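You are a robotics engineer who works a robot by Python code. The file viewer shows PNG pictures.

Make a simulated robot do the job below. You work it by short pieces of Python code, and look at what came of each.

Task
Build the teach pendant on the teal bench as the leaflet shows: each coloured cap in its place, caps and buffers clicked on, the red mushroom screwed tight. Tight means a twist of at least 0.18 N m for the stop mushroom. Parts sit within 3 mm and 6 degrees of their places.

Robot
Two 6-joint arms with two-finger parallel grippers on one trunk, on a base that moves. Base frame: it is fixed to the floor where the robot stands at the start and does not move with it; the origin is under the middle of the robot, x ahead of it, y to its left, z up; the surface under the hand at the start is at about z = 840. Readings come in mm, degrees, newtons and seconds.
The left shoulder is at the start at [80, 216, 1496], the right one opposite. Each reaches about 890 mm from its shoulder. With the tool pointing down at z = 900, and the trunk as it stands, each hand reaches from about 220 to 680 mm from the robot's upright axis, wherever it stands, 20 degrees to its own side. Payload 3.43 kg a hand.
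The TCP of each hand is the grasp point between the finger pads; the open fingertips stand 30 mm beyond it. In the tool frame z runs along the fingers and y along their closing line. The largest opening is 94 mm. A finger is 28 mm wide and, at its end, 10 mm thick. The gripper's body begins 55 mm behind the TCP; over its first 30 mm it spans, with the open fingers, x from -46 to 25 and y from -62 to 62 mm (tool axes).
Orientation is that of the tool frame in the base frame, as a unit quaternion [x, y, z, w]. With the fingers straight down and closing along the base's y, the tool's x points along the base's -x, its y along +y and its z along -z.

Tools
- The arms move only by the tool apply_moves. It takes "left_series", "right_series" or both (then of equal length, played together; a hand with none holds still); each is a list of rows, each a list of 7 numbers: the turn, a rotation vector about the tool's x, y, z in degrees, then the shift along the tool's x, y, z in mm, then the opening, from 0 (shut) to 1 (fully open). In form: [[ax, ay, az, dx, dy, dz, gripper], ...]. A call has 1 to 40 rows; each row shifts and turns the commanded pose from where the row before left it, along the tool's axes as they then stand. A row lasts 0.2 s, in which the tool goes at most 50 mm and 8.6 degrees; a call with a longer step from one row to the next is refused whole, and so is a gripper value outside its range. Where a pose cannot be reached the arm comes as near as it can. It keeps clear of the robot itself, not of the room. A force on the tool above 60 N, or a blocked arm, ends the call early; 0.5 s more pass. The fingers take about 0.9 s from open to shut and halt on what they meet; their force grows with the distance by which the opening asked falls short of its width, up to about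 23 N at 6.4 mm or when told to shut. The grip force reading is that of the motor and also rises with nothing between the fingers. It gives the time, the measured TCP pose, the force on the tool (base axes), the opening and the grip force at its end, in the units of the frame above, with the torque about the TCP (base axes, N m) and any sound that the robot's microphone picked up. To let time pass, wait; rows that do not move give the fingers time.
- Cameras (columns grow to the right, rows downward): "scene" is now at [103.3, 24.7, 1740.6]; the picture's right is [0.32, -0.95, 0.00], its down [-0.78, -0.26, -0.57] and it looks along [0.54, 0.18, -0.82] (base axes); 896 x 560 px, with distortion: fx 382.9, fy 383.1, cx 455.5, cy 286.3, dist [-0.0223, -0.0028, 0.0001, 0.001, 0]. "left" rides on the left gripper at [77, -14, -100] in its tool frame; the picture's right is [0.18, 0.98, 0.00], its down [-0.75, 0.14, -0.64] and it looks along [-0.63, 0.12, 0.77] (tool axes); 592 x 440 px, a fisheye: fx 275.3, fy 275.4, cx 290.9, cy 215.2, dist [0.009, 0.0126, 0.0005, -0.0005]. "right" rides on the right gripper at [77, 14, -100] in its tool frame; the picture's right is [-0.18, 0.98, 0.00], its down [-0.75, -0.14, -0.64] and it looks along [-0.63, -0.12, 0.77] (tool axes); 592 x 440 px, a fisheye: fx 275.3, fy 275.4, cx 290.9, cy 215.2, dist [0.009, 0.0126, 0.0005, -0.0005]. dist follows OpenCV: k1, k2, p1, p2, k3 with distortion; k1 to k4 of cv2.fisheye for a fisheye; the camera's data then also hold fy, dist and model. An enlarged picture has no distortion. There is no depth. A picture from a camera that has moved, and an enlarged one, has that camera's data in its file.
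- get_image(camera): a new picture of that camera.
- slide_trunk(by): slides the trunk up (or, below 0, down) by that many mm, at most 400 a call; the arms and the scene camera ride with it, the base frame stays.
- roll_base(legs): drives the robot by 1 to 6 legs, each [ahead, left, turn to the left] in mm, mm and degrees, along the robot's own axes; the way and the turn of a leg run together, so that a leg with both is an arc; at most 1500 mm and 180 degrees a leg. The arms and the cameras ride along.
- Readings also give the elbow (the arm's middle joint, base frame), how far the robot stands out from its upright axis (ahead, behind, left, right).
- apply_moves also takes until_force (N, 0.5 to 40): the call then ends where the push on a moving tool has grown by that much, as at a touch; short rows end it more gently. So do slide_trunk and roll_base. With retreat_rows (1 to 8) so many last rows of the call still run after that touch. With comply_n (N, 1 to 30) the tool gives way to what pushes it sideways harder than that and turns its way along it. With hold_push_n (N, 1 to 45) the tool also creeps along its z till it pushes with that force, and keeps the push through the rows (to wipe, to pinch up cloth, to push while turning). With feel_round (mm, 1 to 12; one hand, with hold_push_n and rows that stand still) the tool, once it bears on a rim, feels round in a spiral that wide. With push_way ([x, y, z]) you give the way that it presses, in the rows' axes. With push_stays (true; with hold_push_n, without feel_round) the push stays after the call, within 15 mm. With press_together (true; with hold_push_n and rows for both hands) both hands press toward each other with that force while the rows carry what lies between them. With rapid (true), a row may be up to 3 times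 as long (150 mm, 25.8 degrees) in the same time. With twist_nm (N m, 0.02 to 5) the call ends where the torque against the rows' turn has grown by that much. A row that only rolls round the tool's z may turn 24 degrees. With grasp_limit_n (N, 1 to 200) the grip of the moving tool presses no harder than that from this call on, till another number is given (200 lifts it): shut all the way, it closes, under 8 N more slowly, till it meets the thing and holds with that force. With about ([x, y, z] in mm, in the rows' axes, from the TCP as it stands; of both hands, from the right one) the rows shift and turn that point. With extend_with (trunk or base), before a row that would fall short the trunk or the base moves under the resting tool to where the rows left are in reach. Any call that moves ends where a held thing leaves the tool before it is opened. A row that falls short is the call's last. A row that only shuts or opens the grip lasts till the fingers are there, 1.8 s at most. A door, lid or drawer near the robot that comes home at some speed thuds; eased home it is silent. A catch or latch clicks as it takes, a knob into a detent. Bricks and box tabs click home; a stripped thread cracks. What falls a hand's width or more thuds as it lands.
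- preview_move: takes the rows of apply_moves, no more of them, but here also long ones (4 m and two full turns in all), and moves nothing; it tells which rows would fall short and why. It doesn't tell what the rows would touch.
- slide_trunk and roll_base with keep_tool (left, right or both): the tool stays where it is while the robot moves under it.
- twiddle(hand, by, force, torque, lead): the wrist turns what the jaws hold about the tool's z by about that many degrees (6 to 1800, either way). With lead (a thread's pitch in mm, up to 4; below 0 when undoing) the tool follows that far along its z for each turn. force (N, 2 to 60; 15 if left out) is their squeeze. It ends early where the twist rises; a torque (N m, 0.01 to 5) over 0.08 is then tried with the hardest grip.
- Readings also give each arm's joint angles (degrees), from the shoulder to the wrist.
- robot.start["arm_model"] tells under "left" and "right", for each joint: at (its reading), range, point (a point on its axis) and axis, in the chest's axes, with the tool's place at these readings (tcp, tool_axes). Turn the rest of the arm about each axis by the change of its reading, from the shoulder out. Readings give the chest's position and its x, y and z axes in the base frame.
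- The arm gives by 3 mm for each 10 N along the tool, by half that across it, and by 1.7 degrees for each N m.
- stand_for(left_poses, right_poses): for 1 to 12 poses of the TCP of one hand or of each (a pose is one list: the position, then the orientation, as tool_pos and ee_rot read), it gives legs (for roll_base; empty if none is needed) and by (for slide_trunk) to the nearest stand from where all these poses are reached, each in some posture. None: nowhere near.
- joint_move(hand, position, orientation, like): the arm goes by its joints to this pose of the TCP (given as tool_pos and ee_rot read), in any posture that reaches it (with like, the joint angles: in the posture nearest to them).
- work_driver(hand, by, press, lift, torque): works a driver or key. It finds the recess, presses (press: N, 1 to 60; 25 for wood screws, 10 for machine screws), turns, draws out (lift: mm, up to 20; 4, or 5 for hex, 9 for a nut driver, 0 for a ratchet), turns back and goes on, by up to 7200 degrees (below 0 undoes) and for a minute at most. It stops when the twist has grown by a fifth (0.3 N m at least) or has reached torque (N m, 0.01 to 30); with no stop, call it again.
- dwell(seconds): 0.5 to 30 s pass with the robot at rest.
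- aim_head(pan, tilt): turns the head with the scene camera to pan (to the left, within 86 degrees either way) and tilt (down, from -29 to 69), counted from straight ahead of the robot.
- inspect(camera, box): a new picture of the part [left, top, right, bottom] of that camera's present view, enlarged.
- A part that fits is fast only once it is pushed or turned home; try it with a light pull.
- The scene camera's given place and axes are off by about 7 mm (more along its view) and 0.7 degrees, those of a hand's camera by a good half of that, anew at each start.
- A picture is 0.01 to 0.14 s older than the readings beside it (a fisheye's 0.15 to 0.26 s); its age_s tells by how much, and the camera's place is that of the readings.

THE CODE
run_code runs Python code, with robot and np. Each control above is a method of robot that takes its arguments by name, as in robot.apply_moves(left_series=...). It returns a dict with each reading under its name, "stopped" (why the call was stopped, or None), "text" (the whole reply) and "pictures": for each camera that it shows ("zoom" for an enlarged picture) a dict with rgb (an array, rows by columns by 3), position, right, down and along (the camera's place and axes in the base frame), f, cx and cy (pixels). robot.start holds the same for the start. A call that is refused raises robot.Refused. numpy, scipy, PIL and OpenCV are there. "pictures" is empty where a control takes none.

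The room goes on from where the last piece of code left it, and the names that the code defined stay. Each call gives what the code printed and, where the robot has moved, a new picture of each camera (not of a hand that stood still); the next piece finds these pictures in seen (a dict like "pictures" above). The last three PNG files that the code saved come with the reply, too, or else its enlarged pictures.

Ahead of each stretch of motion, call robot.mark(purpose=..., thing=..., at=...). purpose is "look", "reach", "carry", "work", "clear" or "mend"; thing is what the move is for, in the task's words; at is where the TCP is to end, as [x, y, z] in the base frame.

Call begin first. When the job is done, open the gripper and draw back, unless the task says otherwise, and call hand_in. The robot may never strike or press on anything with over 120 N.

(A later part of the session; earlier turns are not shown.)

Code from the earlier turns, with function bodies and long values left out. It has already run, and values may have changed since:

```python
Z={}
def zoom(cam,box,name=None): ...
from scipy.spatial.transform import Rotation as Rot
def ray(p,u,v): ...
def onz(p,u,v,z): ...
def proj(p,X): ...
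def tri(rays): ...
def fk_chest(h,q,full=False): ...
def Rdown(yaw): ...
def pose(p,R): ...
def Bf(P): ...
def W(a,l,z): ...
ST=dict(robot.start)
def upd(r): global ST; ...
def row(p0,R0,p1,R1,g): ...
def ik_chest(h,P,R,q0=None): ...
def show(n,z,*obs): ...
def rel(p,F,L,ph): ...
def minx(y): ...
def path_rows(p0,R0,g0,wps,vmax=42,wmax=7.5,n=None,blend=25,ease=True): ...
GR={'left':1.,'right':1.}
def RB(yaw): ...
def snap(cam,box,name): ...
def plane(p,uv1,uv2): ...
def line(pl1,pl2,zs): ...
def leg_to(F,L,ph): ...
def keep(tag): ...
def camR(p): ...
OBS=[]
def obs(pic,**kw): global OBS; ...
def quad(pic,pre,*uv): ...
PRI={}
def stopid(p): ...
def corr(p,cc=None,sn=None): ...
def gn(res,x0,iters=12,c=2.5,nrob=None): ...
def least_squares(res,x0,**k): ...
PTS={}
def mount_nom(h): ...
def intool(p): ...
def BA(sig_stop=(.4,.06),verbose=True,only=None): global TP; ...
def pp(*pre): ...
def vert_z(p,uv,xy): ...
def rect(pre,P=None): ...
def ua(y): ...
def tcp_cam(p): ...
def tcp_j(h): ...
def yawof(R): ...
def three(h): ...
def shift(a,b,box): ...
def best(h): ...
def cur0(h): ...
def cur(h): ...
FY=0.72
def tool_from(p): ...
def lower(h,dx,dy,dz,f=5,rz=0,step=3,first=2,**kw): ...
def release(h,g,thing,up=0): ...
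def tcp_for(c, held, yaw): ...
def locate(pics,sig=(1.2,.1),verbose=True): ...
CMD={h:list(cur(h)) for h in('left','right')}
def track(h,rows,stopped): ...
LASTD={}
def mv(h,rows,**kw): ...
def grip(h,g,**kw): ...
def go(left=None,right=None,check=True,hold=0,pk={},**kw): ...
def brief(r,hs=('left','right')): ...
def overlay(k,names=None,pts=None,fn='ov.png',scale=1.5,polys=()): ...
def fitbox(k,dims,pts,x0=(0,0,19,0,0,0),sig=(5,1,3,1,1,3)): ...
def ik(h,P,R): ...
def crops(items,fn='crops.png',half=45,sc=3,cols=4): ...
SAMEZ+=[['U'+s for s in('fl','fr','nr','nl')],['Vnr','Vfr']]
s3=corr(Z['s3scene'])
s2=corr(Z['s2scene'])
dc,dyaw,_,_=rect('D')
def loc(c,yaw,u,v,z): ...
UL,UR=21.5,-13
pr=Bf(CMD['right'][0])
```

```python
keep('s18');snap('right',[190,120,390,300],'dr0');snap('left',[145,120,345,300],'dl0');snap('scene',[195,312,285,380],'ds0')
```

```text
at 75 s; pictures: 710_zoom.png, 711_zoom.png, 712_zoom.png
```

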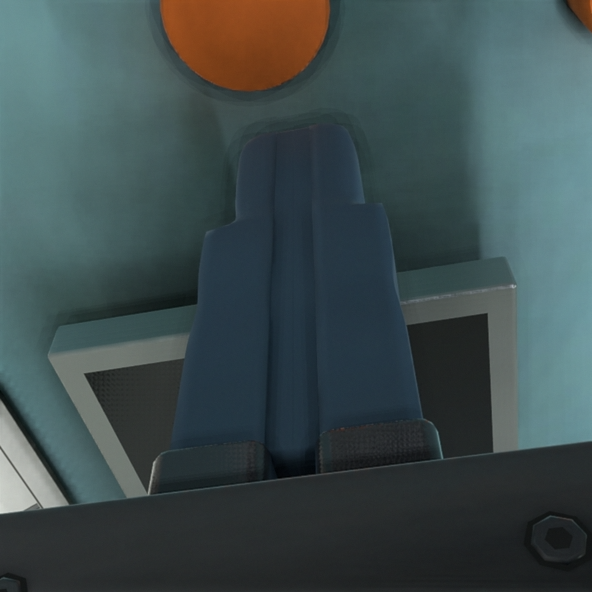

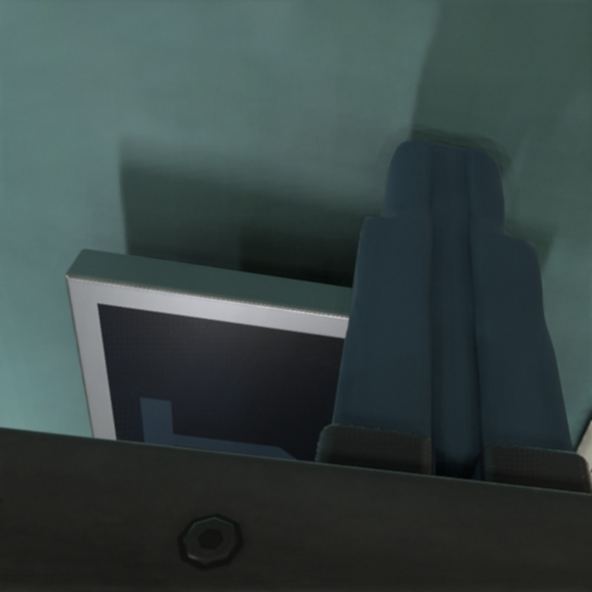

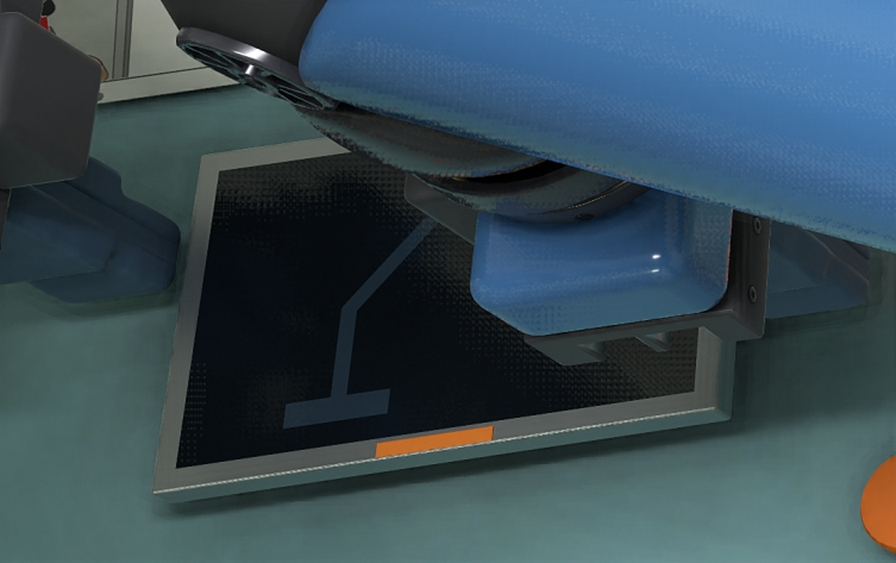

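```python
obs('dr0',Dfr=(47,355),Dnr=(517,287));obs('dl0',Dnl=(66,276));obs('ds0',Dnl=(153,493),Dfl=(202,155),Dnr=(717,407))
obs('s18right',buf2=(272,106),buf3=(411,103),gcap=(559,81),pcap=(539,182),buf4=(513,241),s1=(226,2))
obs('s18right',s1=None)
obs('s18left',buf4=(38,224),bcap=(100,243),pcap=(59,268))
names=BA(sig_stop=(1.1,.08));print(rect('D'))
for k in('dr0','dl0'):
    Pt,Rt=tool_from(Z[k]);print(k,Bf(Pt),yawof(Rt),[(s,(Rt.T@(PTS['D'+s]-Pt)).round(1).tolist()) for s in('fl','fr','nr','nl')])
print('bottom',vert_z(Z['dr0'],(59,327),PTS['Dfr']),vert_z(Z['dr0'],(503,258),PTS['Dnr']),vert_z(Z['dl0'],(83,249),PTS['Dnl']))
def onx(q,u,v,x):
    o,d=ray(q,u,v);return o+d*(x-o[0])/d[0]
q=intool(Z['dr0']);print('finger outline',[onx(q,*uv,13.5).round(1).tolist() for uv in [(250,138),(238,170),(235,220),(205,233),(345,126),(359,160),(365,203),(383,204)]])
```

```text
rms 1.02 worst [('dr0', 'Dnr', 9.9, 1.9), ('s18left', 'buf4', 3.1, 2.0), ('r2fix', 'pnr', 3.0, 1.1), ('r2fix', 'Bnl', 2.8, 2.5), ('rhw', 'Unr', 2.7, 1.0), ('b2', 'Rfl', 2.6, 1.7)]
scene [-6.39  5.5   1.94 -0.71 -0.56 -0.36] +- [1.42 1.57 1.4  0.09 0.08 0.06]
left [ 0.24 -0.6   2.6   0.23  0.12  0.1 ] +- [0.37 0.87 1.06 0.18 0.11 0.09]
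right [-1.45 -0.23  5.23 -0.22  0.09  0.41] +- [0.2  0.77 0.98 0.07 0.05 0.05]
tips [ 2.52 29.11 -0.53 13.77]
(array([701.99, 382.  , 869.89]), np.float64(0.9740968963926063), np.float64(94.89100074753321), np.float64(144.67599089382972))
dr0 [692.78 290.15 886.67] 90.7024672022557 [('fl', [-164.4, -57.5, 16.5]), ('fr', [-19.9, -58.2, 16.5]), ('nr', [-18.9, 36.9, 16.9]), ('nl', [-163.8, 37.1, 17.0])]
dl0 [723.43 476.92 887.03] -88.83306399602107 [('fl', [-22.2, 24.3, 17.0]), ('fr', [-166.7, 23.9, 16.7]), ('nr', [-167.0, -71.3, 16.8]), ('nl', [-22.1, -70.3, 17.2])]
bottom (np.float64(861.4034390300503), np.float64(0.4093409589125089)) (np.float64(862.9817365318215), np.float64(1.1630674120947375)) (np.float64(860.6313279555663), np.float64(0.06115726185868866))
finger outline [[13.5, -8.0, 28.4], [13.5, -9.6, 17.3], [13.5, -9.2, 1.7], [13.5, -13.8, -0.6], [13.5, 9.3, 26.4], [13.5, 10.9, 13.5], [13.5, 10.9, 0.3], [13.5, 13.5, -0.8]]
at 75 s; pictures: none, as the robot has not moved
```

```python
q=intool(Z['dr0'])
for z in (14,17,20): a_,b_=onz(q,47,355,z),onz(q,517,287,z);print(z,a_,b_,np.linalg.norm(a_-b_))
for k,n,uv in OBS:
    if n[0]=='D': print(k,n,uv,proj(corr(Z[k]),PTS[n])[0]-uv)
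crops([('dr0',(58,345),30),('dr0',(505,275),30),('dl0',(80,268),30),('ds0',(715,410),30),('ds0',(165,490),30),('disp2',(572,347),30),('disp2',(590,72),30),('disp',(540,338),30)])
```

```text
14 [-18.15 -56.85  14.  ] [-18.79  36.29  14.  ] 93.13872802140942
17 [-20.67 -58.73  17.  ] [-21.33  36.95  17.  ] 95.68246623227405
20 [-23.19 -60.61  20.  ] [-23.87  37.61  20.  ] 98.22620444313871
disp Dfl [118.  96.] [ 0.84 -1.01]
disp Dfr [578.  80.] [-1.23 -0.99]
disp Dnr [538. 333.] [-0.71 -0.87]
disp Dnl [ 53. 349.] [ 1.21 -0.71]
disp2 Dfl [135. 133.] [-0.31  0.07]
disp2 Dfr [589.  68.] [-0.7  -0.67]
disp2 Dnr [572. 347.] [-0.13  0.27]
disp2 Dnl [ 93. 418.] [-0.03  0.43]
ll Dnr [136. 436.] [0.19 0.43]
ll Dnl [266. 412.] [0.67 0.39]
dr0 Dfr [ 47. 355.] [ 0.3  -1.39]
dr0 Dnr [517. 287.] [-0.07 -9.78]
dl0 Dnl [ 66. 276.] [-0.51 -0.17]
ds0 Dnl [153. 493.] [ 0.03 -1.31]
ds0 Dfl [202. 155.] [-0.16  0.88]
ds0 Dnr [717. 407.] [-0.41  0.44]
at 75 s; pictures: crops.png
```

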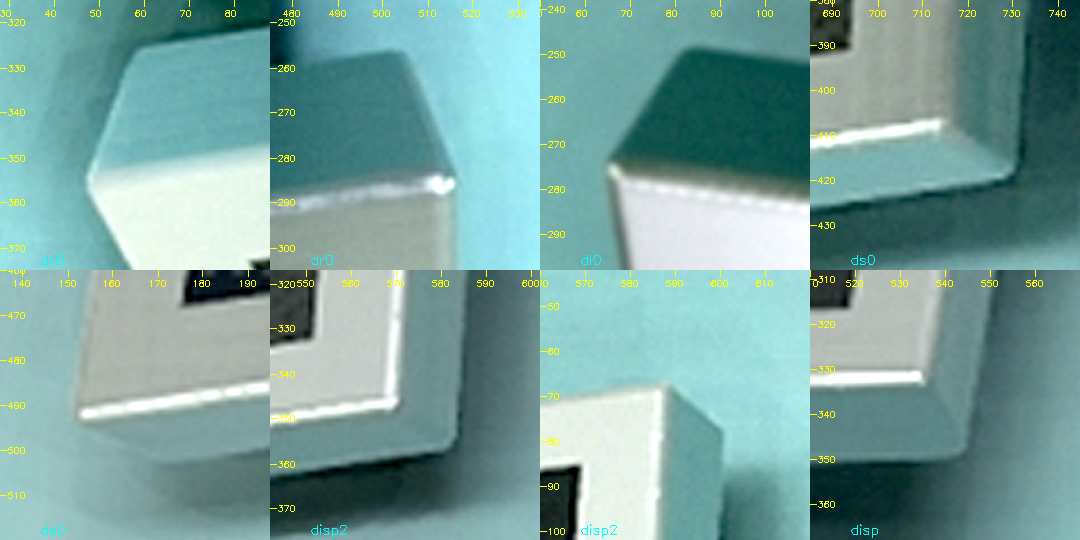

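```python
def mv2(L,R,**kw):
    L=[list(map(float,x)) for x in L];R=[list(map(float,x)) for x in R]
    r=upd(robot.apply_moves(left_series=L,right_series=R,**kw))
    for h,rows in(('left',L),('right',R)): GR[h]=rows[-1][6];track(h,rows,r['stopped'] or 'hold_push_n' in kw)
    brief(r);return r
obs('dr0',Dnr=None)
robot.mark(purpose='reach',thing='display',at=loc(dc,dyaw,UR,-87,887).tolist())
r=mv2([[0,0,0,-3.5,-.75,0,0],[0,0,0,-3,-.75,0,0]],[[0,0,0,-3,.8,0,0],[0,0,0,-2.5,.8,0,0]])
z0=[[0]*7]*4
r=mv2(z0,z0,hold_push_n=12,press_together=True)
snap('right',[190,120,390,300],'dr1');snap('left',[145,120,345,300],'dl1')
```

```text
t=76.1 left B=[721.5 472.4 887.5] yaw=-88.91 tilt=[-0.11  0.18] F=[0.2 1.  0.2] T=[-0.    0.02  0.01] w=0.0 gf=18.0 right B=[690.2 295.3 885.6] yaw=90.59 tilt=[-0.16 -0.04] F=[-0.2 -0.9 -0.3] T=[ 0.01 -0.01  0.02] w=0.0 gf=17.8 
t=77.1 left B=[722.  470.5 889.8] yaw=-88.84 tilt=[0.14 1.06] F=[ 2.6 13.1 -0.5] T=[ 0.28 -0.06  0.01] w=0.0 gf=18.2 right B=[691.  296.  884.7] yaw=90.70 tilt=[-0.34 -0.78] F=[ -2.4 -13.4   4.9] T=[-0.18  0.05  0.01] w=0.0 gf=18.5
at 77 s; pictures: scene, right, left, 715_zoom.png, 716_zoom.png
```

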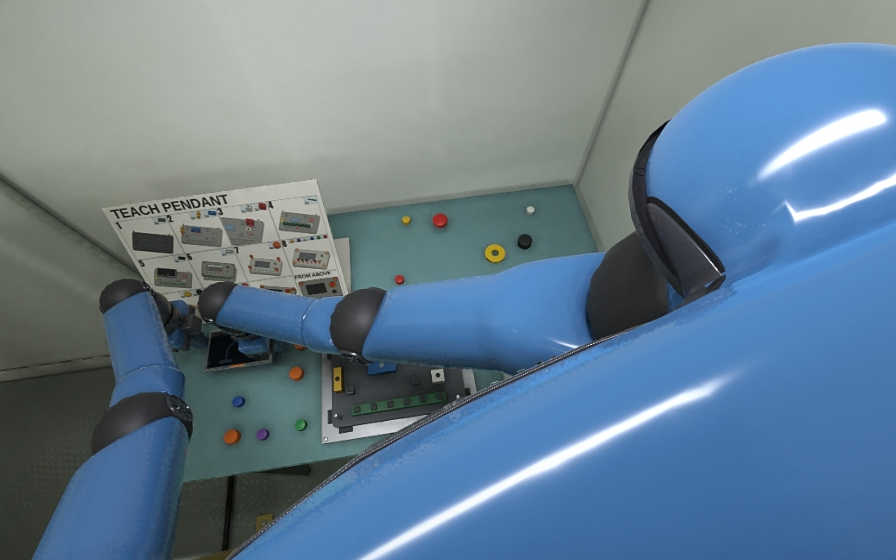

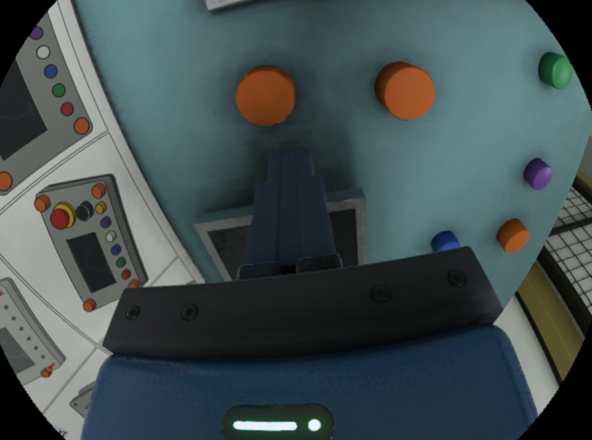

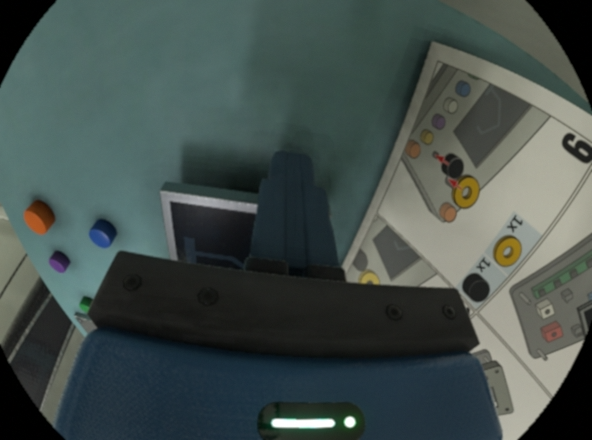

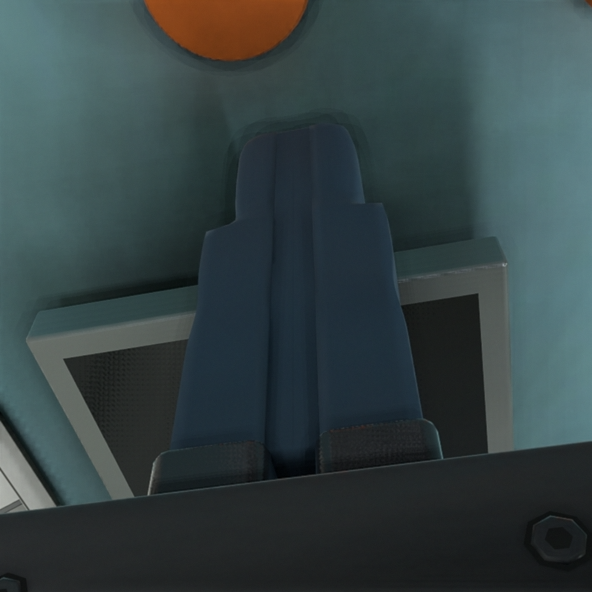

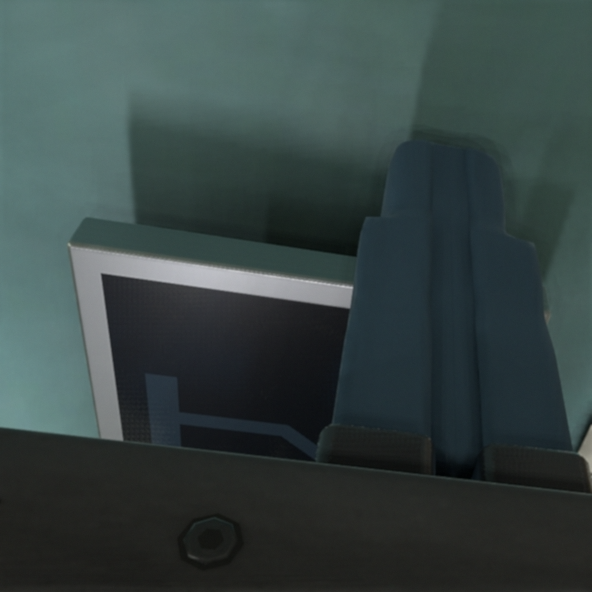

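```python
print(LASTD,[ (yawof(CMD[h][1]),Bf(CMD[h][1][:,2])*57.3) for h in CMD])
CMD['left'][1]=RB(-88.98);CMD['right'][1]=RB(90.72)
def carry2(pts,f=12,vmax=25,**kw):
    """pts: world displacements (waypoints) for both hands"""
    rows={}
    for h in('left','right'):
        R=CMD[h][1];rows[h]=path_rows(np.zeros(3),R,0,[(np.array(p,float),R,0) for p in pts],vmax=vmax,blend=22)
    t=robot.preview_move(left_series=rows['left'],right_series=rows['right'])['text']
    if 'every row' not in t: print('NOT MOVED',t);return
    Rk={h:CMD[h][1] for h in CMD}
    r=mv2(rows['left'],rows['right'],hold_push_n=f,press_together=True,**kw)
    for h in CMD: CMD[h][1]=Rk[h]
    return r
robot.mark(purpose='carry',thing='display',at=(cur('right')[0]+[0,0,50]).tolist())
r=carry2([(0,0,50)],vmax=12)
snap('right',[190,120,390,300],'dr2');snap('left',[145,120,345,300],'dl2');snap('scene',[180,300,300,390],'ds2')
```

```text
{'right': (array([ 0.7,  0.7, -1.1]), array([-0.3 ,  0.77,  0.17])), 'left': (array([ 0.3, -1.3,  2.9]), array([-0.26,  0.93, -0.13]))} [(np.float64(-88.94191442466857), array([ -0.04,   0.36, -57.3 ])), (np.float64(90.83381221388919), array([ -0.09,  -0.13, -57.3 ]))]
t=78.8 left B=[721.5 470.8 937.9] yaw=-88.71 tilt=[0.2  1.04] F=[ 1.8 10.8 -0.4] T=[ 0.27 -0.05  0.04] w=0.0 gf=17.7 right B=[691.5 296.2 931.8] yaw=90.70 tilt=[-0.47 -0.91] F=[ -2.8 -12.3  -0.5] T=[-0.19  0.06  0.08] w=0.0 gf=17.7
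at 79 s; pictures: scene, right, left, 720_zoom.png, 721_zoom.png, 722_zoom.png
```

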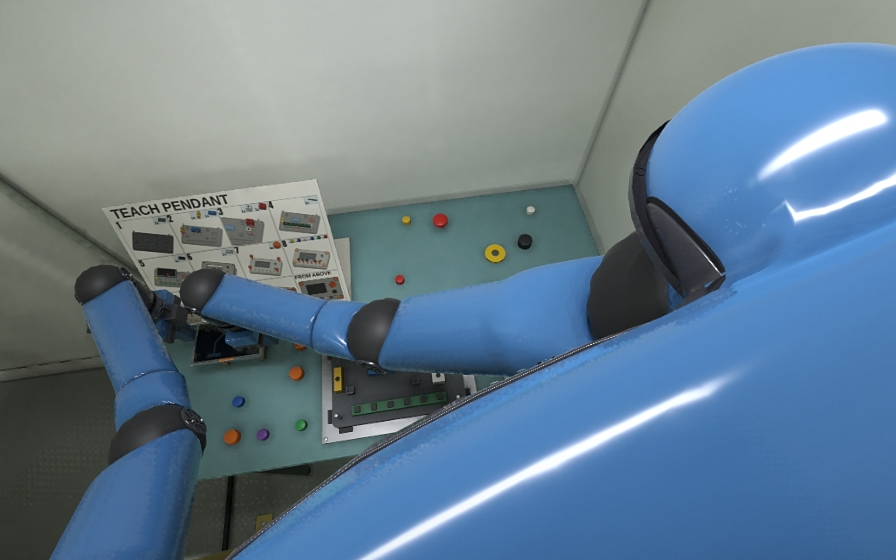

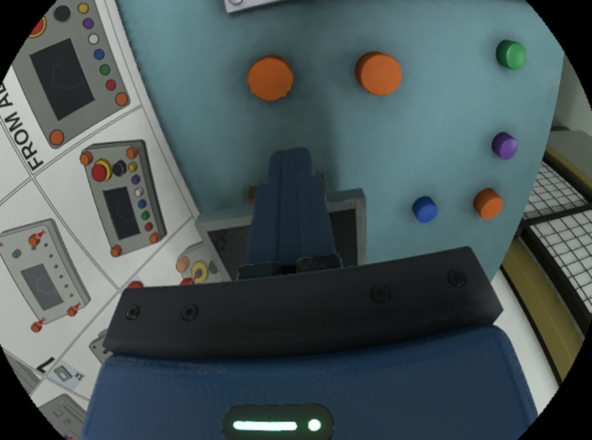

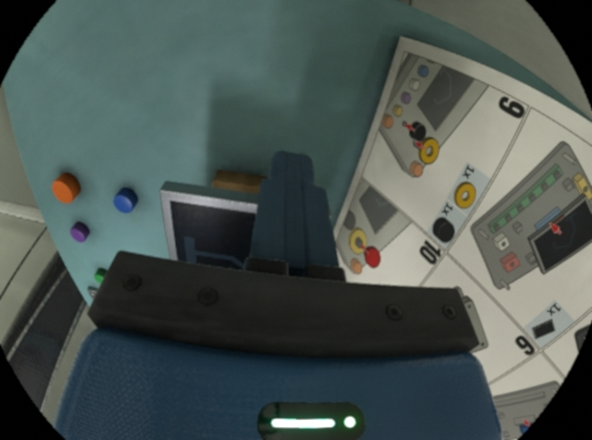

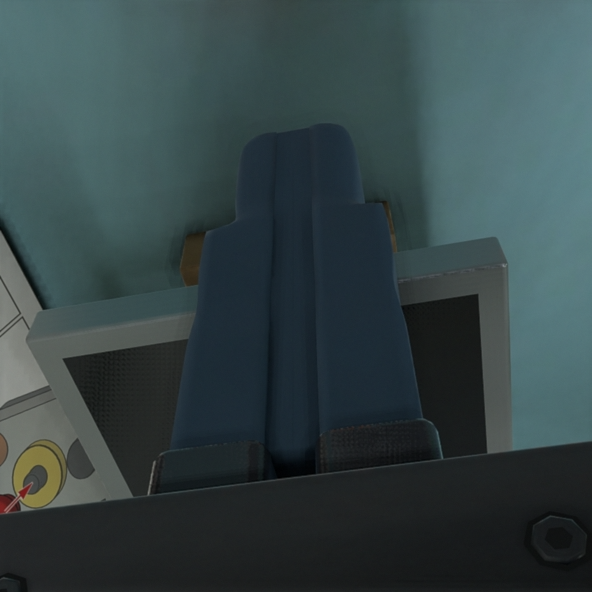

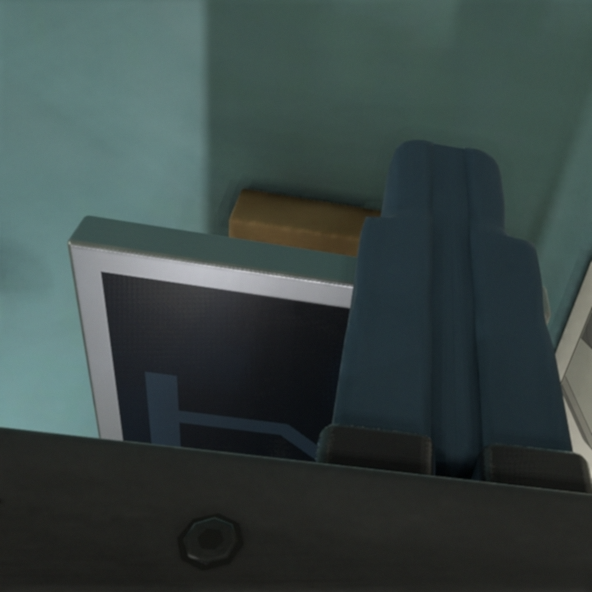

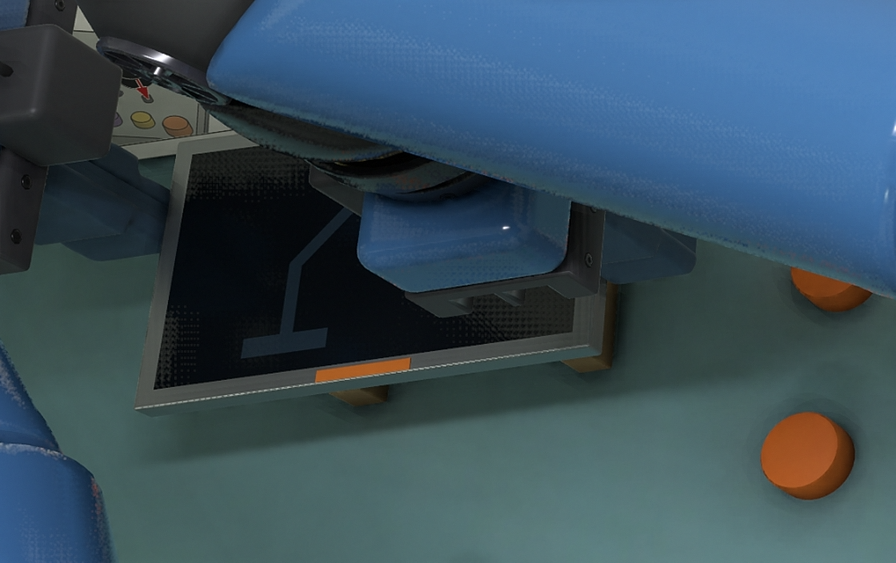

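```python
keep('s19')
DD=(145.8,95.6,9)
def fitedge(k,pts,x0):
    """pose of the display's edge (top middle of the edge) in the tool frame; pts: ((sy,bottom),uv)"""
    q=intool(Z[k])
    def res(x):
        R=Rot.from_rotvec(np.radians(x[3:])).as_matrix()
        P=np.array([R@np.array([0,s[0]*DD[1]/2,s[1]*DD[2]])+x[:3] for s,_ in pts])
        return np.r_[(proj(q,P)-np.array([u for _,u in pts])).ravel()/1.2,(x-x0)/np.array([1.5,5,5,1,2,2])]
    s=gn(res,np.array(x0,float),nrob=2*len(pts));print(k,s.x,np.sqrt(np.mean(s.fun[:-6]**2)).round(2));return s.x
xr=fitedge('dr2',[((-1,0),(26,341)),((1,0),(508,263)),((-1,1),(38,312)),((1,1),(496,237))],[-14.3,-12,15,0,0,0])
xl=fitedge('dl2',[((-1,0),(68,242)),((-1,1),(87,216)),((1,0),(551,316))],[-14.3,-22,19,0,0,0])
pr,Rr=cur('right');pl,Rl=cur('left')
er=Bf(pr+Rr@xr[:3]);el=Bf(pl+Rl@xl[:3]);print(er,el,np.linalg.norm(er-el),np.degrees(np.arctan2(-(el-er)[0],(el-er)[1])))
print(rect('U'))
```

```text
dr2 [-14.99 -12.73  16.15   0.36  -0.6   -0.22] 0.42
dl2 [-14.22 -21.02  17.43  -0.3    0.34   0.36] 0.3
[703.9  311.12 915.31] [700.91 456.39 920.1 ] 145.38428487012567 1.177576139009256
(array([615.41,  71.19, 876.57]), np.float64(0.753881689876707), np.float64(97.05766190546366), np.float64(146.81054872298049))
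at 79 s; pictures: none, as the robot has not moved
```

```python
def carry2(ptsL,ptsR,f=12,vmax=25,**kw):
    rows={}
    for h,pts in(('left',ptsL),('right',ptsR)):
        R=CMD[h][1];rows[h]=path_rows(np.zeros(3),R,0,[(np.array(p,float),R,0) for p in pts],vmax=vmax,blend=18,n=(len(rows['left']) if h=='right' else None))
    t=robot.preview_move(left_series=rows['left'],right_series=rows['right'])['text']
    if 'every row' not in t: print('NOT MOVED',t);return
    Rk={h:CMD[h][1] for h in CMD}
    r=mv2(rows['left'],rows['right'],hold_push_n=f,press_together=True,**kw)
    for h in CMD: CMD[h][1]=Rk[h]
    return r
da,dl=615.4-702.4,71.2-383.75
robot.mark(purpose='carry',thing='display',at=(cur('right')[0]+W(da,dl,-22)).tolist())
r=carry2([W(da*.25,dl*.25,10),W(da+.3,dl,8),W(da+.3,dl,-26.5)],[W(da*.25,dl*.25,12),W(da-.3,dl,12.5),W(da-.3,dl,-22)],vmax=20)
```

```text
t=83.3 left B=[627.8 114.9 910.6] yaw=-88.81 tilt=[-0.21 -0.54] F=[ 1.3 10.5 -0.6] T=[-0.59  0.03 -0.02] w=0.0 gf=18.2 right B=[611.9  25.5 912. ] yaw=90.58 tilt=[-0.17  0.85] F=[-1.5 -9.8  1.1] T=[ 0.7  -0.07  0.  ] w=0.0 gf=18.2
at 83 s; pictures: scene, right, left
```

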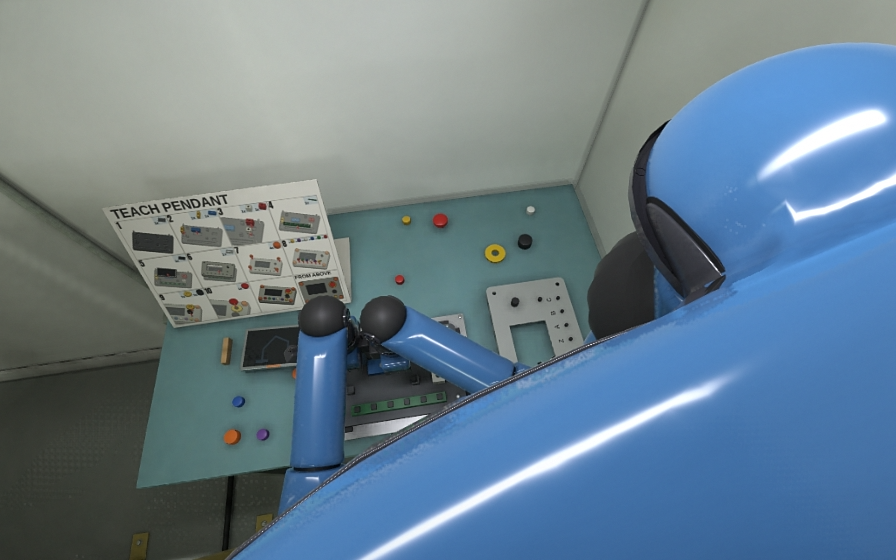

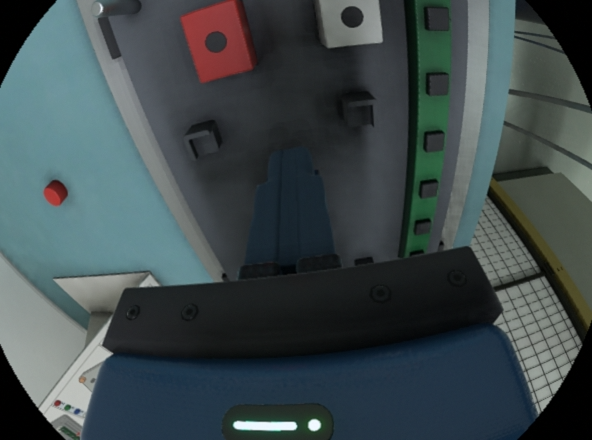

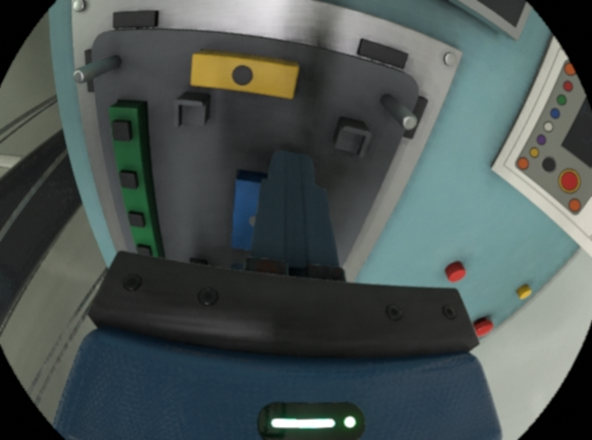

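```python
keep('s20');snap('right',[170,100,400,300],'dr3');snap('left',[135,100,365,300],'dl3');snap('scene',[325,335,445,420],'ds3')
```

```text
at 83 s; pictures: 727_zoom.png, 728_zoom.png, 729_zoom.png
```

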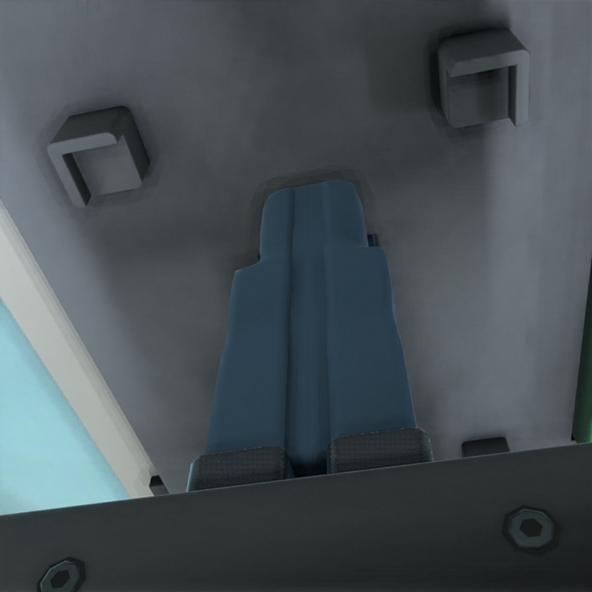

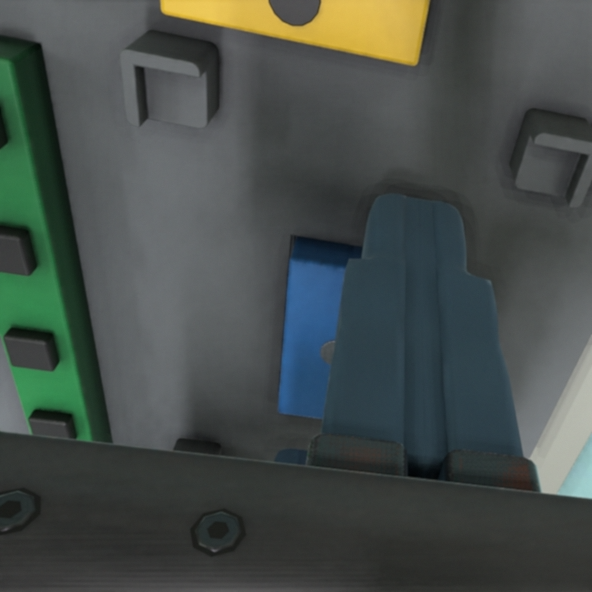

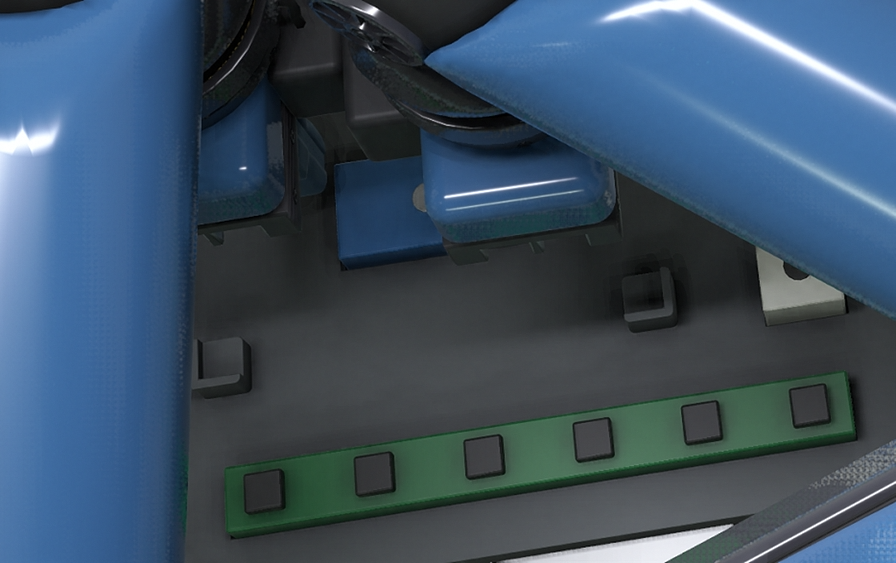

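```python
print(r['text'])
snap('scene',[205,305,325,395],'drop1');snap('left',[430,0,560,70],'drop2')
```

```text
time_s: 83.3
left_tool_pos: [547.8, 328.8, 910.2]
left_ee_rot: [0.561, 0.828, -0.004, 0.003]
left_contact_force: [-2.5, 10.3, -0.6]
left_wrist_torque: [-0.56, -0.18, -0.02]
left_grip_width: 0.0
left_grip_force: 18.2
left_joint angles: [-35.1, 5.4, 0.0, 96.0, 0.6, -101.6, -82.9]
left_elbow: [236.5, 249.7, 1091.4]
right_tool_pos: [563.6, 239.6, 911.4]
right_ee_rot: [0.825, -0.565, -0.007, -0.003]
right_contact_force: [2.0, -9.7, 1.1]
right_wrist_torque: [0.68, 0.18, 0.0]
right_grip_width: 0.0
right_grip_force: 18.2
right_joint angles: [-27.1, -10.1, 0.0, 112.9, 0.6, -102.2, -34.0]
right_elbow: [495.2, -75.9, 1083.8]
left joints allow a turn about the tool's z of: [90.0, -130.0]
right joints allow a turn about the tool's z of: [150.0, -130.0]
trunk travel left (down, up): [-777.0, 63.0]
robot x, y, heading: [283.0, 30.7, 50.0]
stands out: [452.0, 383.0, 377.0, 353.0]
chest position: [283.8, 30.6, 1446.4]
chest axes: [[0.6437, 0.7653, 0.0001], [-0.7653, 0.6437, 0.0002], [0.0, -0.0002, 1.0]]
head pan, tilt: [-38.0, 61.9]
at 83 s; pictures: 730_zoom.png, 731_zoom.png
```

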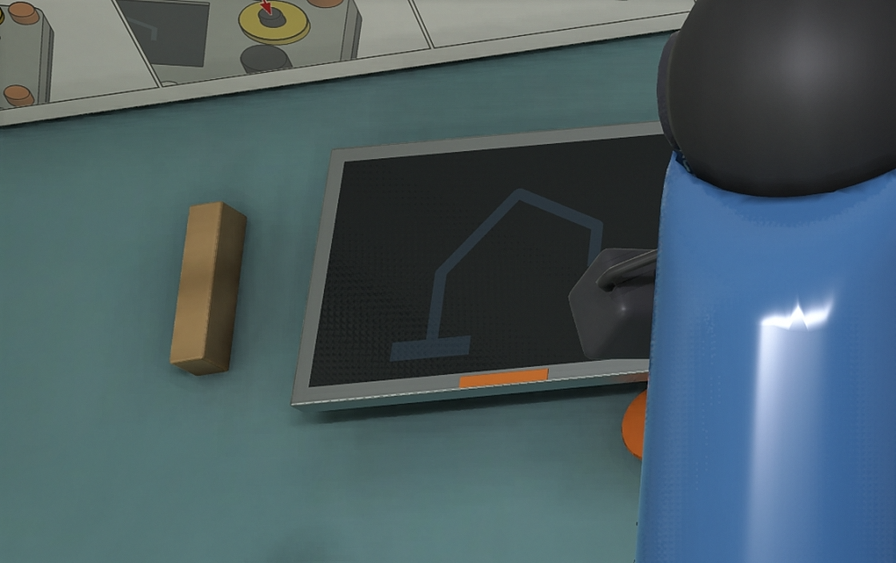

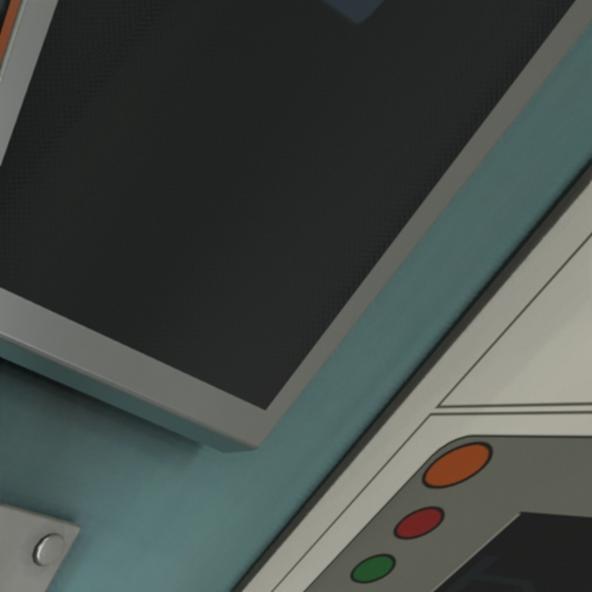

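```python
obs('drop2',s1=(48,548));obs('dl3',Unl=(138,66),Bnl=(291,235));obs('s20left',s4=(78,6),s1=(450,59),pnl=(79,77),pfl=(409,122),rcap=(457,273))
locate(['drop2','dl3','s20left'])
def fitslab(corners,edges,x0,dims=DD,sig=(20,20,10,8,8,10)):
    """corners: (pic,(su,sv,bottom),uv); edges: (pic,(su,sv) a,(su,sv) b,uv) on the top face; x=(a,l,ztop,rot about a,l,z)"""
    def P(x,s):
        R=Rot.from_rotvec(np.radians(x[3:])).as_matrix();return W(*(R@np.array([s[0]*dims[1]/2,s[1]*dims[0]/2,-(s[2] if len(s)>2 else 0)*dims[2]])+x[:3]))
    def res(x):
        o=[]
        for k,s,uv in corners: o+=list((proj(corr(Z[k]),P(x,s))[0]-uv)/max(1.,Z[k]['f']/500 if Z[k]['cam']!='scene' else 1))
        for k,s,t,uv in edges:
            oo,d=ray(corr(Z[k]),*uv);A,Bq=P(x,s),P(x,t);n=np.cross(Bq-A,d);o.append((A-oo)@n/np.linalg.norm(n)/.3)
        return np.r_[o,(x-x0)/np.array(sig)]
    s=gn(res,np.array(x0,float));print('slab',s.x,'res',s.fun[:-6].round(1));return s.x,(lambda q_:Bf(P(s.x,q_)))
xs,PS=fitslab([('drop1',(1,1),(331,151)),('drop1',(-1,1),(291,405)),('drop2',(1,-1),(258,446))],
  [('drop1',(1,1),(1,-1),(660,121)),('drop1',(-1,1),(-1,-1),(645,371)),('drop2',(1,-1),(-1,-1),(0,333)),('drop2',(1,1),(1,-1),(592,22))],[700,305,868,0,0,0])
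for s in((1,1),(1,-1),(-1,-1),(-1,1)): print(s,PS(s))
d1=corr(Z['drop1']);print('left batten',[Bf(onz(d1,*uv,861)).round(0) for uv in((190,206),(222,201),(203,358),(170,362))],'buf3',Bf(onz(d1,622,428,855)))
```

```text
locate [ 1.03  0.41 -0.18 -0.02  0.02  0.13] rms 1.36 worst ('dl3', 'Bnl') 2.4
slab [692.6  304.14 866.05   0.49   0.09  -2.19] res [ 0.4 -1.  -1.   1.2  0.3  0.3  2.  -0.3  0.2 -2.2]
(1, 1) [743.15 375.15 866.6 ]
(1, -1) [737.58 229.46 865.35]
(-1, -1) [642.05 233.12 865.51]
(-1, 1) [647.62 378.81 866.76]
left batten [array([731., 427., 861.]), array([731., 416., 861.]), array([672., 415., 861.]), array([672., 426., 861.])] buf3 [627.1  268.24 855.  ]
at 83 s; pictures: none, as the robot has not moved
```

```python
dc,dyaw=xs[:3],xs[5];UL,UR=21.5,-12.5
pr=Bf(CMD['right'][0]);pl=Bf(CMD['left'][0])
robot.mark(purpose='mend',thing='display',at=loc(dc,dyaw,UR,-92,882).tolist())
r=go(right=[(W(pr[0],pr[1]-12,938),RB(90.7),0),(loc(dc,dyaw,UR,-92,938),RB(dyaw+90),0),(loc(dc,dyaw,UR,-92,882),RB(dyaw+90),0)],
     left=[(W(pl[0]+8,pl[1]+45,938),RB(-89),0),(loc(dc,dyaw,UL,91.5,938),RB(dyaw-90),0),(loc(dc,dyaw,UL,91.5,882),RB(dyaw-90),0)],pk=dict(vmax=25,blend=15))
```

```text
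t=87.3 left B=[716.6 392.7 882.7] yaw=-92.33 tilt=[-0.07 -0.09] F=[-0.4 -0.7  0.5] T=[ 0.03 -0.02  0.05] w=0.0 gf=17.7 right B=[677.5 215.9 883.7] yaw=88.27 tilt=[-0.19  0.3 ] F=[ 0.1 -0.4 -0.5] T=[-0.   -0.03  0.01] w=0.0 gf=17.7 
 miss {'left': (array([-1. , -2. ,  0.7]), array([ 0.06, -0.1 ,  0.14])), 'right': (array([0.9, 3.3, 1.7]), array([-0.2 , -0.3 , -0.46]))}
at 87 s; pictures: scene, right, left
```

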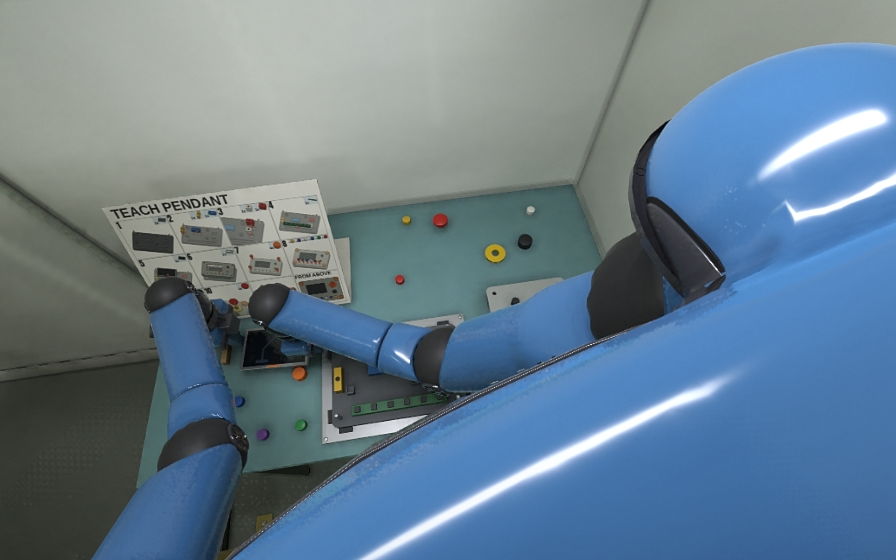

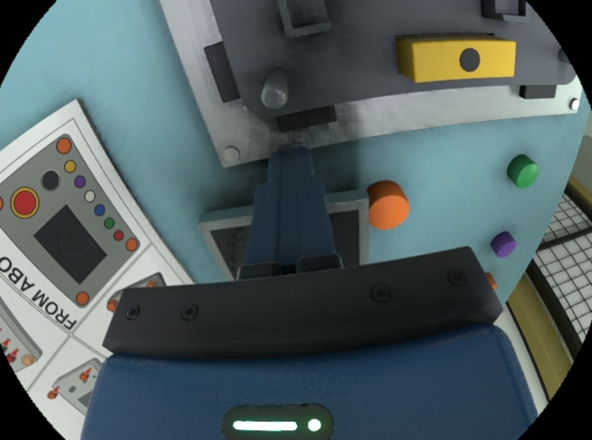

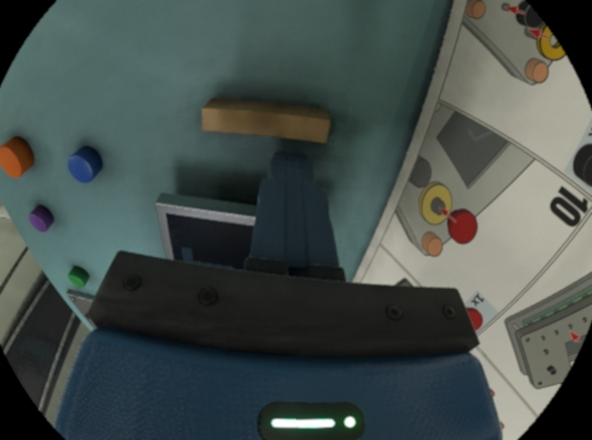

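```python
keep('s21');snap('right',[190,120,390,300],'dr4');snap('left',[145,120,345,300],'dl4');snap('scene',[215,315,325,390],'ds4')
```

```text
at 87 s; pictures: 735_zoom.png, 736_zoom.png, 737_zoom.png
```

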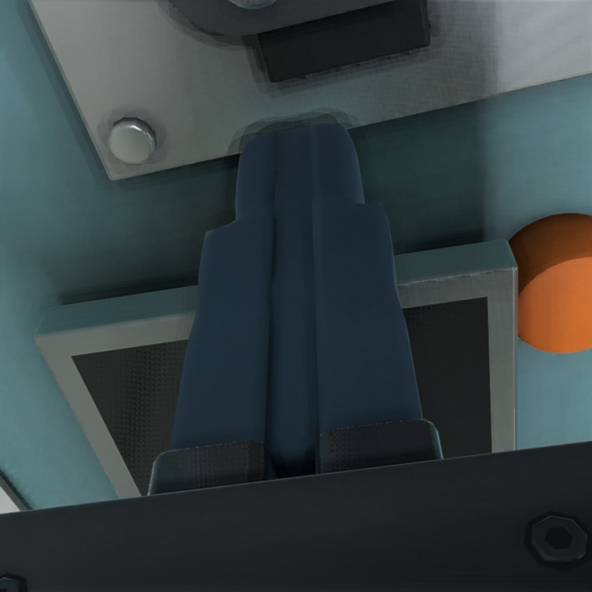

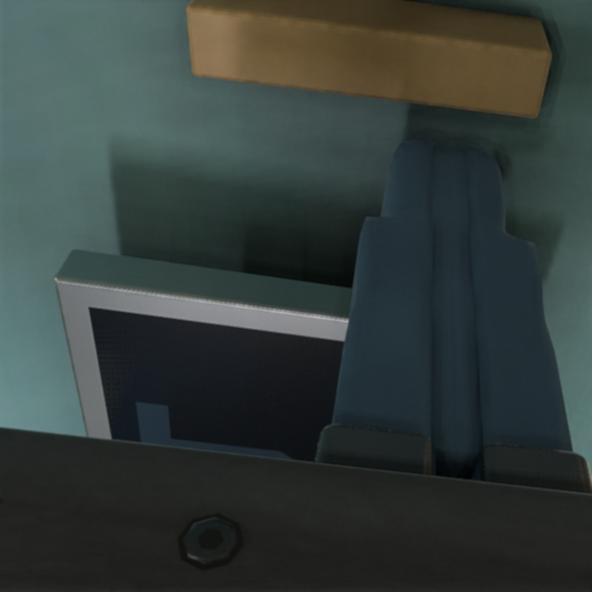

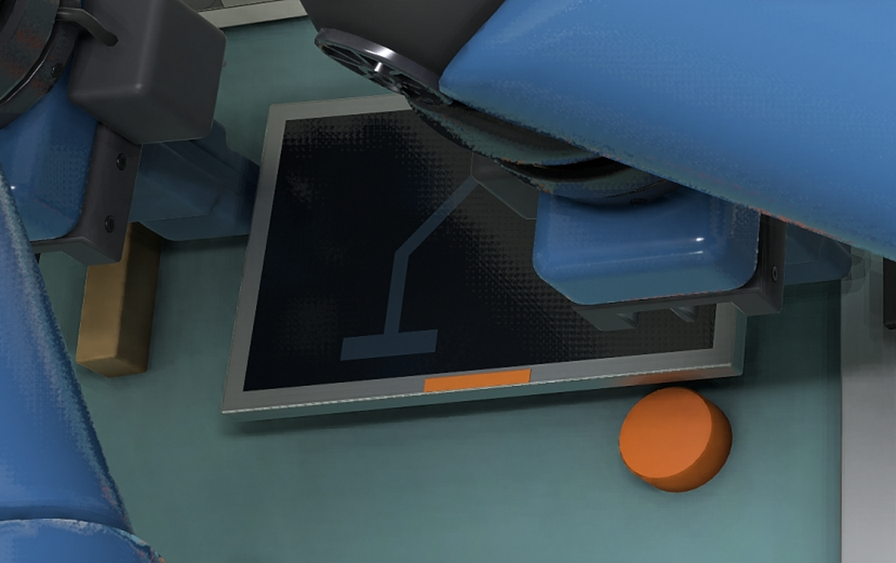

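```python
obs('dr4',s1=(131,141));obs('s21right',s4=(576,104),pfl=(273,99),gcap=(526,173),pcap=(506,246))
obs('s21left',bcap=(82,166),pcap=(38,219),gcap=(76,278),buf4=(13,158))
locate(['dr4','s21right']);locate(['s21left'])
xs,PS=fitslab([('ds4',(1,1),(269,105)),('ds4',(-1,1),(221,413)),('ds4',(-1,-1),(732,363)),('dr4',(1,-1),(36,339)),('dr4',(-1,-1),(518,266)),('dr4',(1,-1,1),(46,308)),('dr4',(-1,-1,1),(508,239)),('dl4',(-1,1),(55,278)),('dl4',(-1,1,1),(74,249))],
  [('dl4',(1,1),(-1,1),(348,319))],xs)
for k,ss in(('dr4',((1,-1),(-1,-1))),('dl4',((1,1),(-1,1)))):
    Pt,Rt=tool_from(Z[k]);print(k,Bf(Pt),[Rt.T@(W(*PS(s))-Pt) for s in ss])
xr=fitedge('dr4',[((-1,0),(36,339)),((1,0),(518,266)),((-1,1),(46,308)),((1,1),(508,239))],[-15,-12,15,0,0,0])
q=intool(Z['dl4']);print([onz(q,55,278,z) for z in(10,13,16)])
```

```text
locate [-0.26  0.23  0.5  -0.05 -0.08  0.06] rms 2.29 worst ('s21right', 's4') 3.4
locate [-0.81  2.32 -1.05 -0.03 -0.02 -0.08] rms 1.23 worst ('s21left', 'buf4') 1.7
slab [691.62 302.2  869.56   1.01   0.27  -2.2 ] res [ 1.  -1.4 -1.5 -0.7  0.9  0.2 -3.8 -0.9  0.7 -0.2 -2.5  0.7  0.2 -0.4 -1.2 -1.1 -1.8 -0.4 -1.8]
dr4 [677.5  215.49 883.08] [array([-13.81, -58.74,  14.9 ]), array([-14.45,  36.85,  14.79])]
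dl4 [717.77 392.73 883.59] [array([-18.45,  25.23,  13.01]), array([-18.79, -70.37,  12.69])]
dr4 [-15.4  -10.76  16.15   0.05   0.81   0.39] 0.5
[array([-16.82, -68.71,  10.  ]), array([-19.4 , -70.25,  13.  ]), array([-21.99, -71.79,  16.  ])]
at 87 s; pictures: none, as the robot has not moved
```

```python
robot.mark(purpose='mend',thing='display',at=ST['right_tool_pos'])
r=mv2([[0,0,0,-3.5,-1,0,0]],[[0,0,0,0,.8,0,0]])
Rk={h:CMD[h][1].copy() for h in CMD}
z0=[[0]*7]*7
r=mv2(z0,z0,hold_push_n=22,press_together=True)
for h in CMD: CMD[h][1]=Rk[h]
def rigid2(centre,wps,n,**kw):
    """move both hands as one body; wps: (displacement, rotation vector in degrees about centre), world axes"""
    Rk={h:CMD[h][1].copy() for h in CMD}
    body=path_rows(np.zeros(3),np.eye(3),0,[(np.array(d,float),Rot.from_rotvec(np.radians(w)).as_matrix(),0) for d,w in wps],n=200,ease=False,blend=12,vmax=6,wmax=3)
    T=[(np.zeros(3),np.eye(3))]
    for b in body: T.append((T[-1][0]+T[-1][1]@np.array(b[3:6]),T[-1][1]@Rot.from_rotvec(np.radians(b[:3])).as_matrix()))
    w=np.minimum(1,np.minimum(np.arange(1,n+1),np.arange(n,0,-1))/5.);s=np.round(np.cumsum(w)/w.sum()*200).astype(int)
    rows={}
    for h in('left','right'):
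        p0=cur(h)[0];p,R=p0,Rk[h];rows[h]=[]
        for i in s:
            p1=centre+T[i][0]+T[i][1]@(p0-centre);R1=T[i][1]@Rk[h];rows[h].append(row(p,R,p1,R1,0));p,R=p1,R1
        Rk[h]=R
    t=robot.preview_move(left_series=rows['left'],right_series=rows['right'])['text']
    if 'every row' not in t: print('NOT MOVED',t);return
    r=mv2(rows['left'],rows['right'],**kw)
    for h in CMD: CMD[h][1]=Rk[h]
    return r
if min(abs(Bf(r[h+'_contact_force'])[1]) for h in CMD)>16:
    robot.mark(purpose='carry',thing='display',at=(cur('right')[0]+[0,0,51]).tolist())
    r=rigid2(W(*xs[:3]),[((0,0,51),(0,0,0))],11)
    snap('right',[190,120,390,300],'dr5');snap('left',[145,120,345,300],'dl5')
```

```text
t=87.9 left B=[715.7 390.  882.8] yaw=-92.28 tilt=[-0.11 -0.11] F=[-0.3  0.4  0.4] T=[0. 0. 0.] w=0.0 gf=18.2 right B=[676.4 214.5 882.9] yaw=88.22 tilt=[-0.21  0.26] F=[ 0.4 -0.9 -0.2] T=[-0.01  0.03  0.02] w=0.0 gf=18.5 
t=89.4 left B=[716.3 388.3 885. ] yaw=-92.03 tilt=[0.67 1.24] F=[ 5.2 21.9  1. ] T=[ 0.42 -0.1   0.04] w=0.0 gf=18.3 right B=[675.7 216.8 881.4] yaw=88.31 tilt=[-0.33 -1.26] F=[ -6.5 -19.8   3.5] T=[-0.27  0.09  0.08] w=0.0 gf=18.4 
t=91.9 left B=[717.  387.7 933.2] yaw=-92.06 tilt=[0.55 1.29] F=[ 6.5 21.5 -0.8] T=[ 0.46 -0.12  0.03] w=0.0 gf=18.3 right B=[676.3 217.7 929.1] yaw=88.20 tilt=[-0.31 -1.51] F=[ -5.7 -21.4  -1.1] T=[-0.35  0.07  0.05] w=0.0 gf=18.4
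at 92 s; pictures: scene, right, left, 742_zoom.png, 743_zoom.png
```

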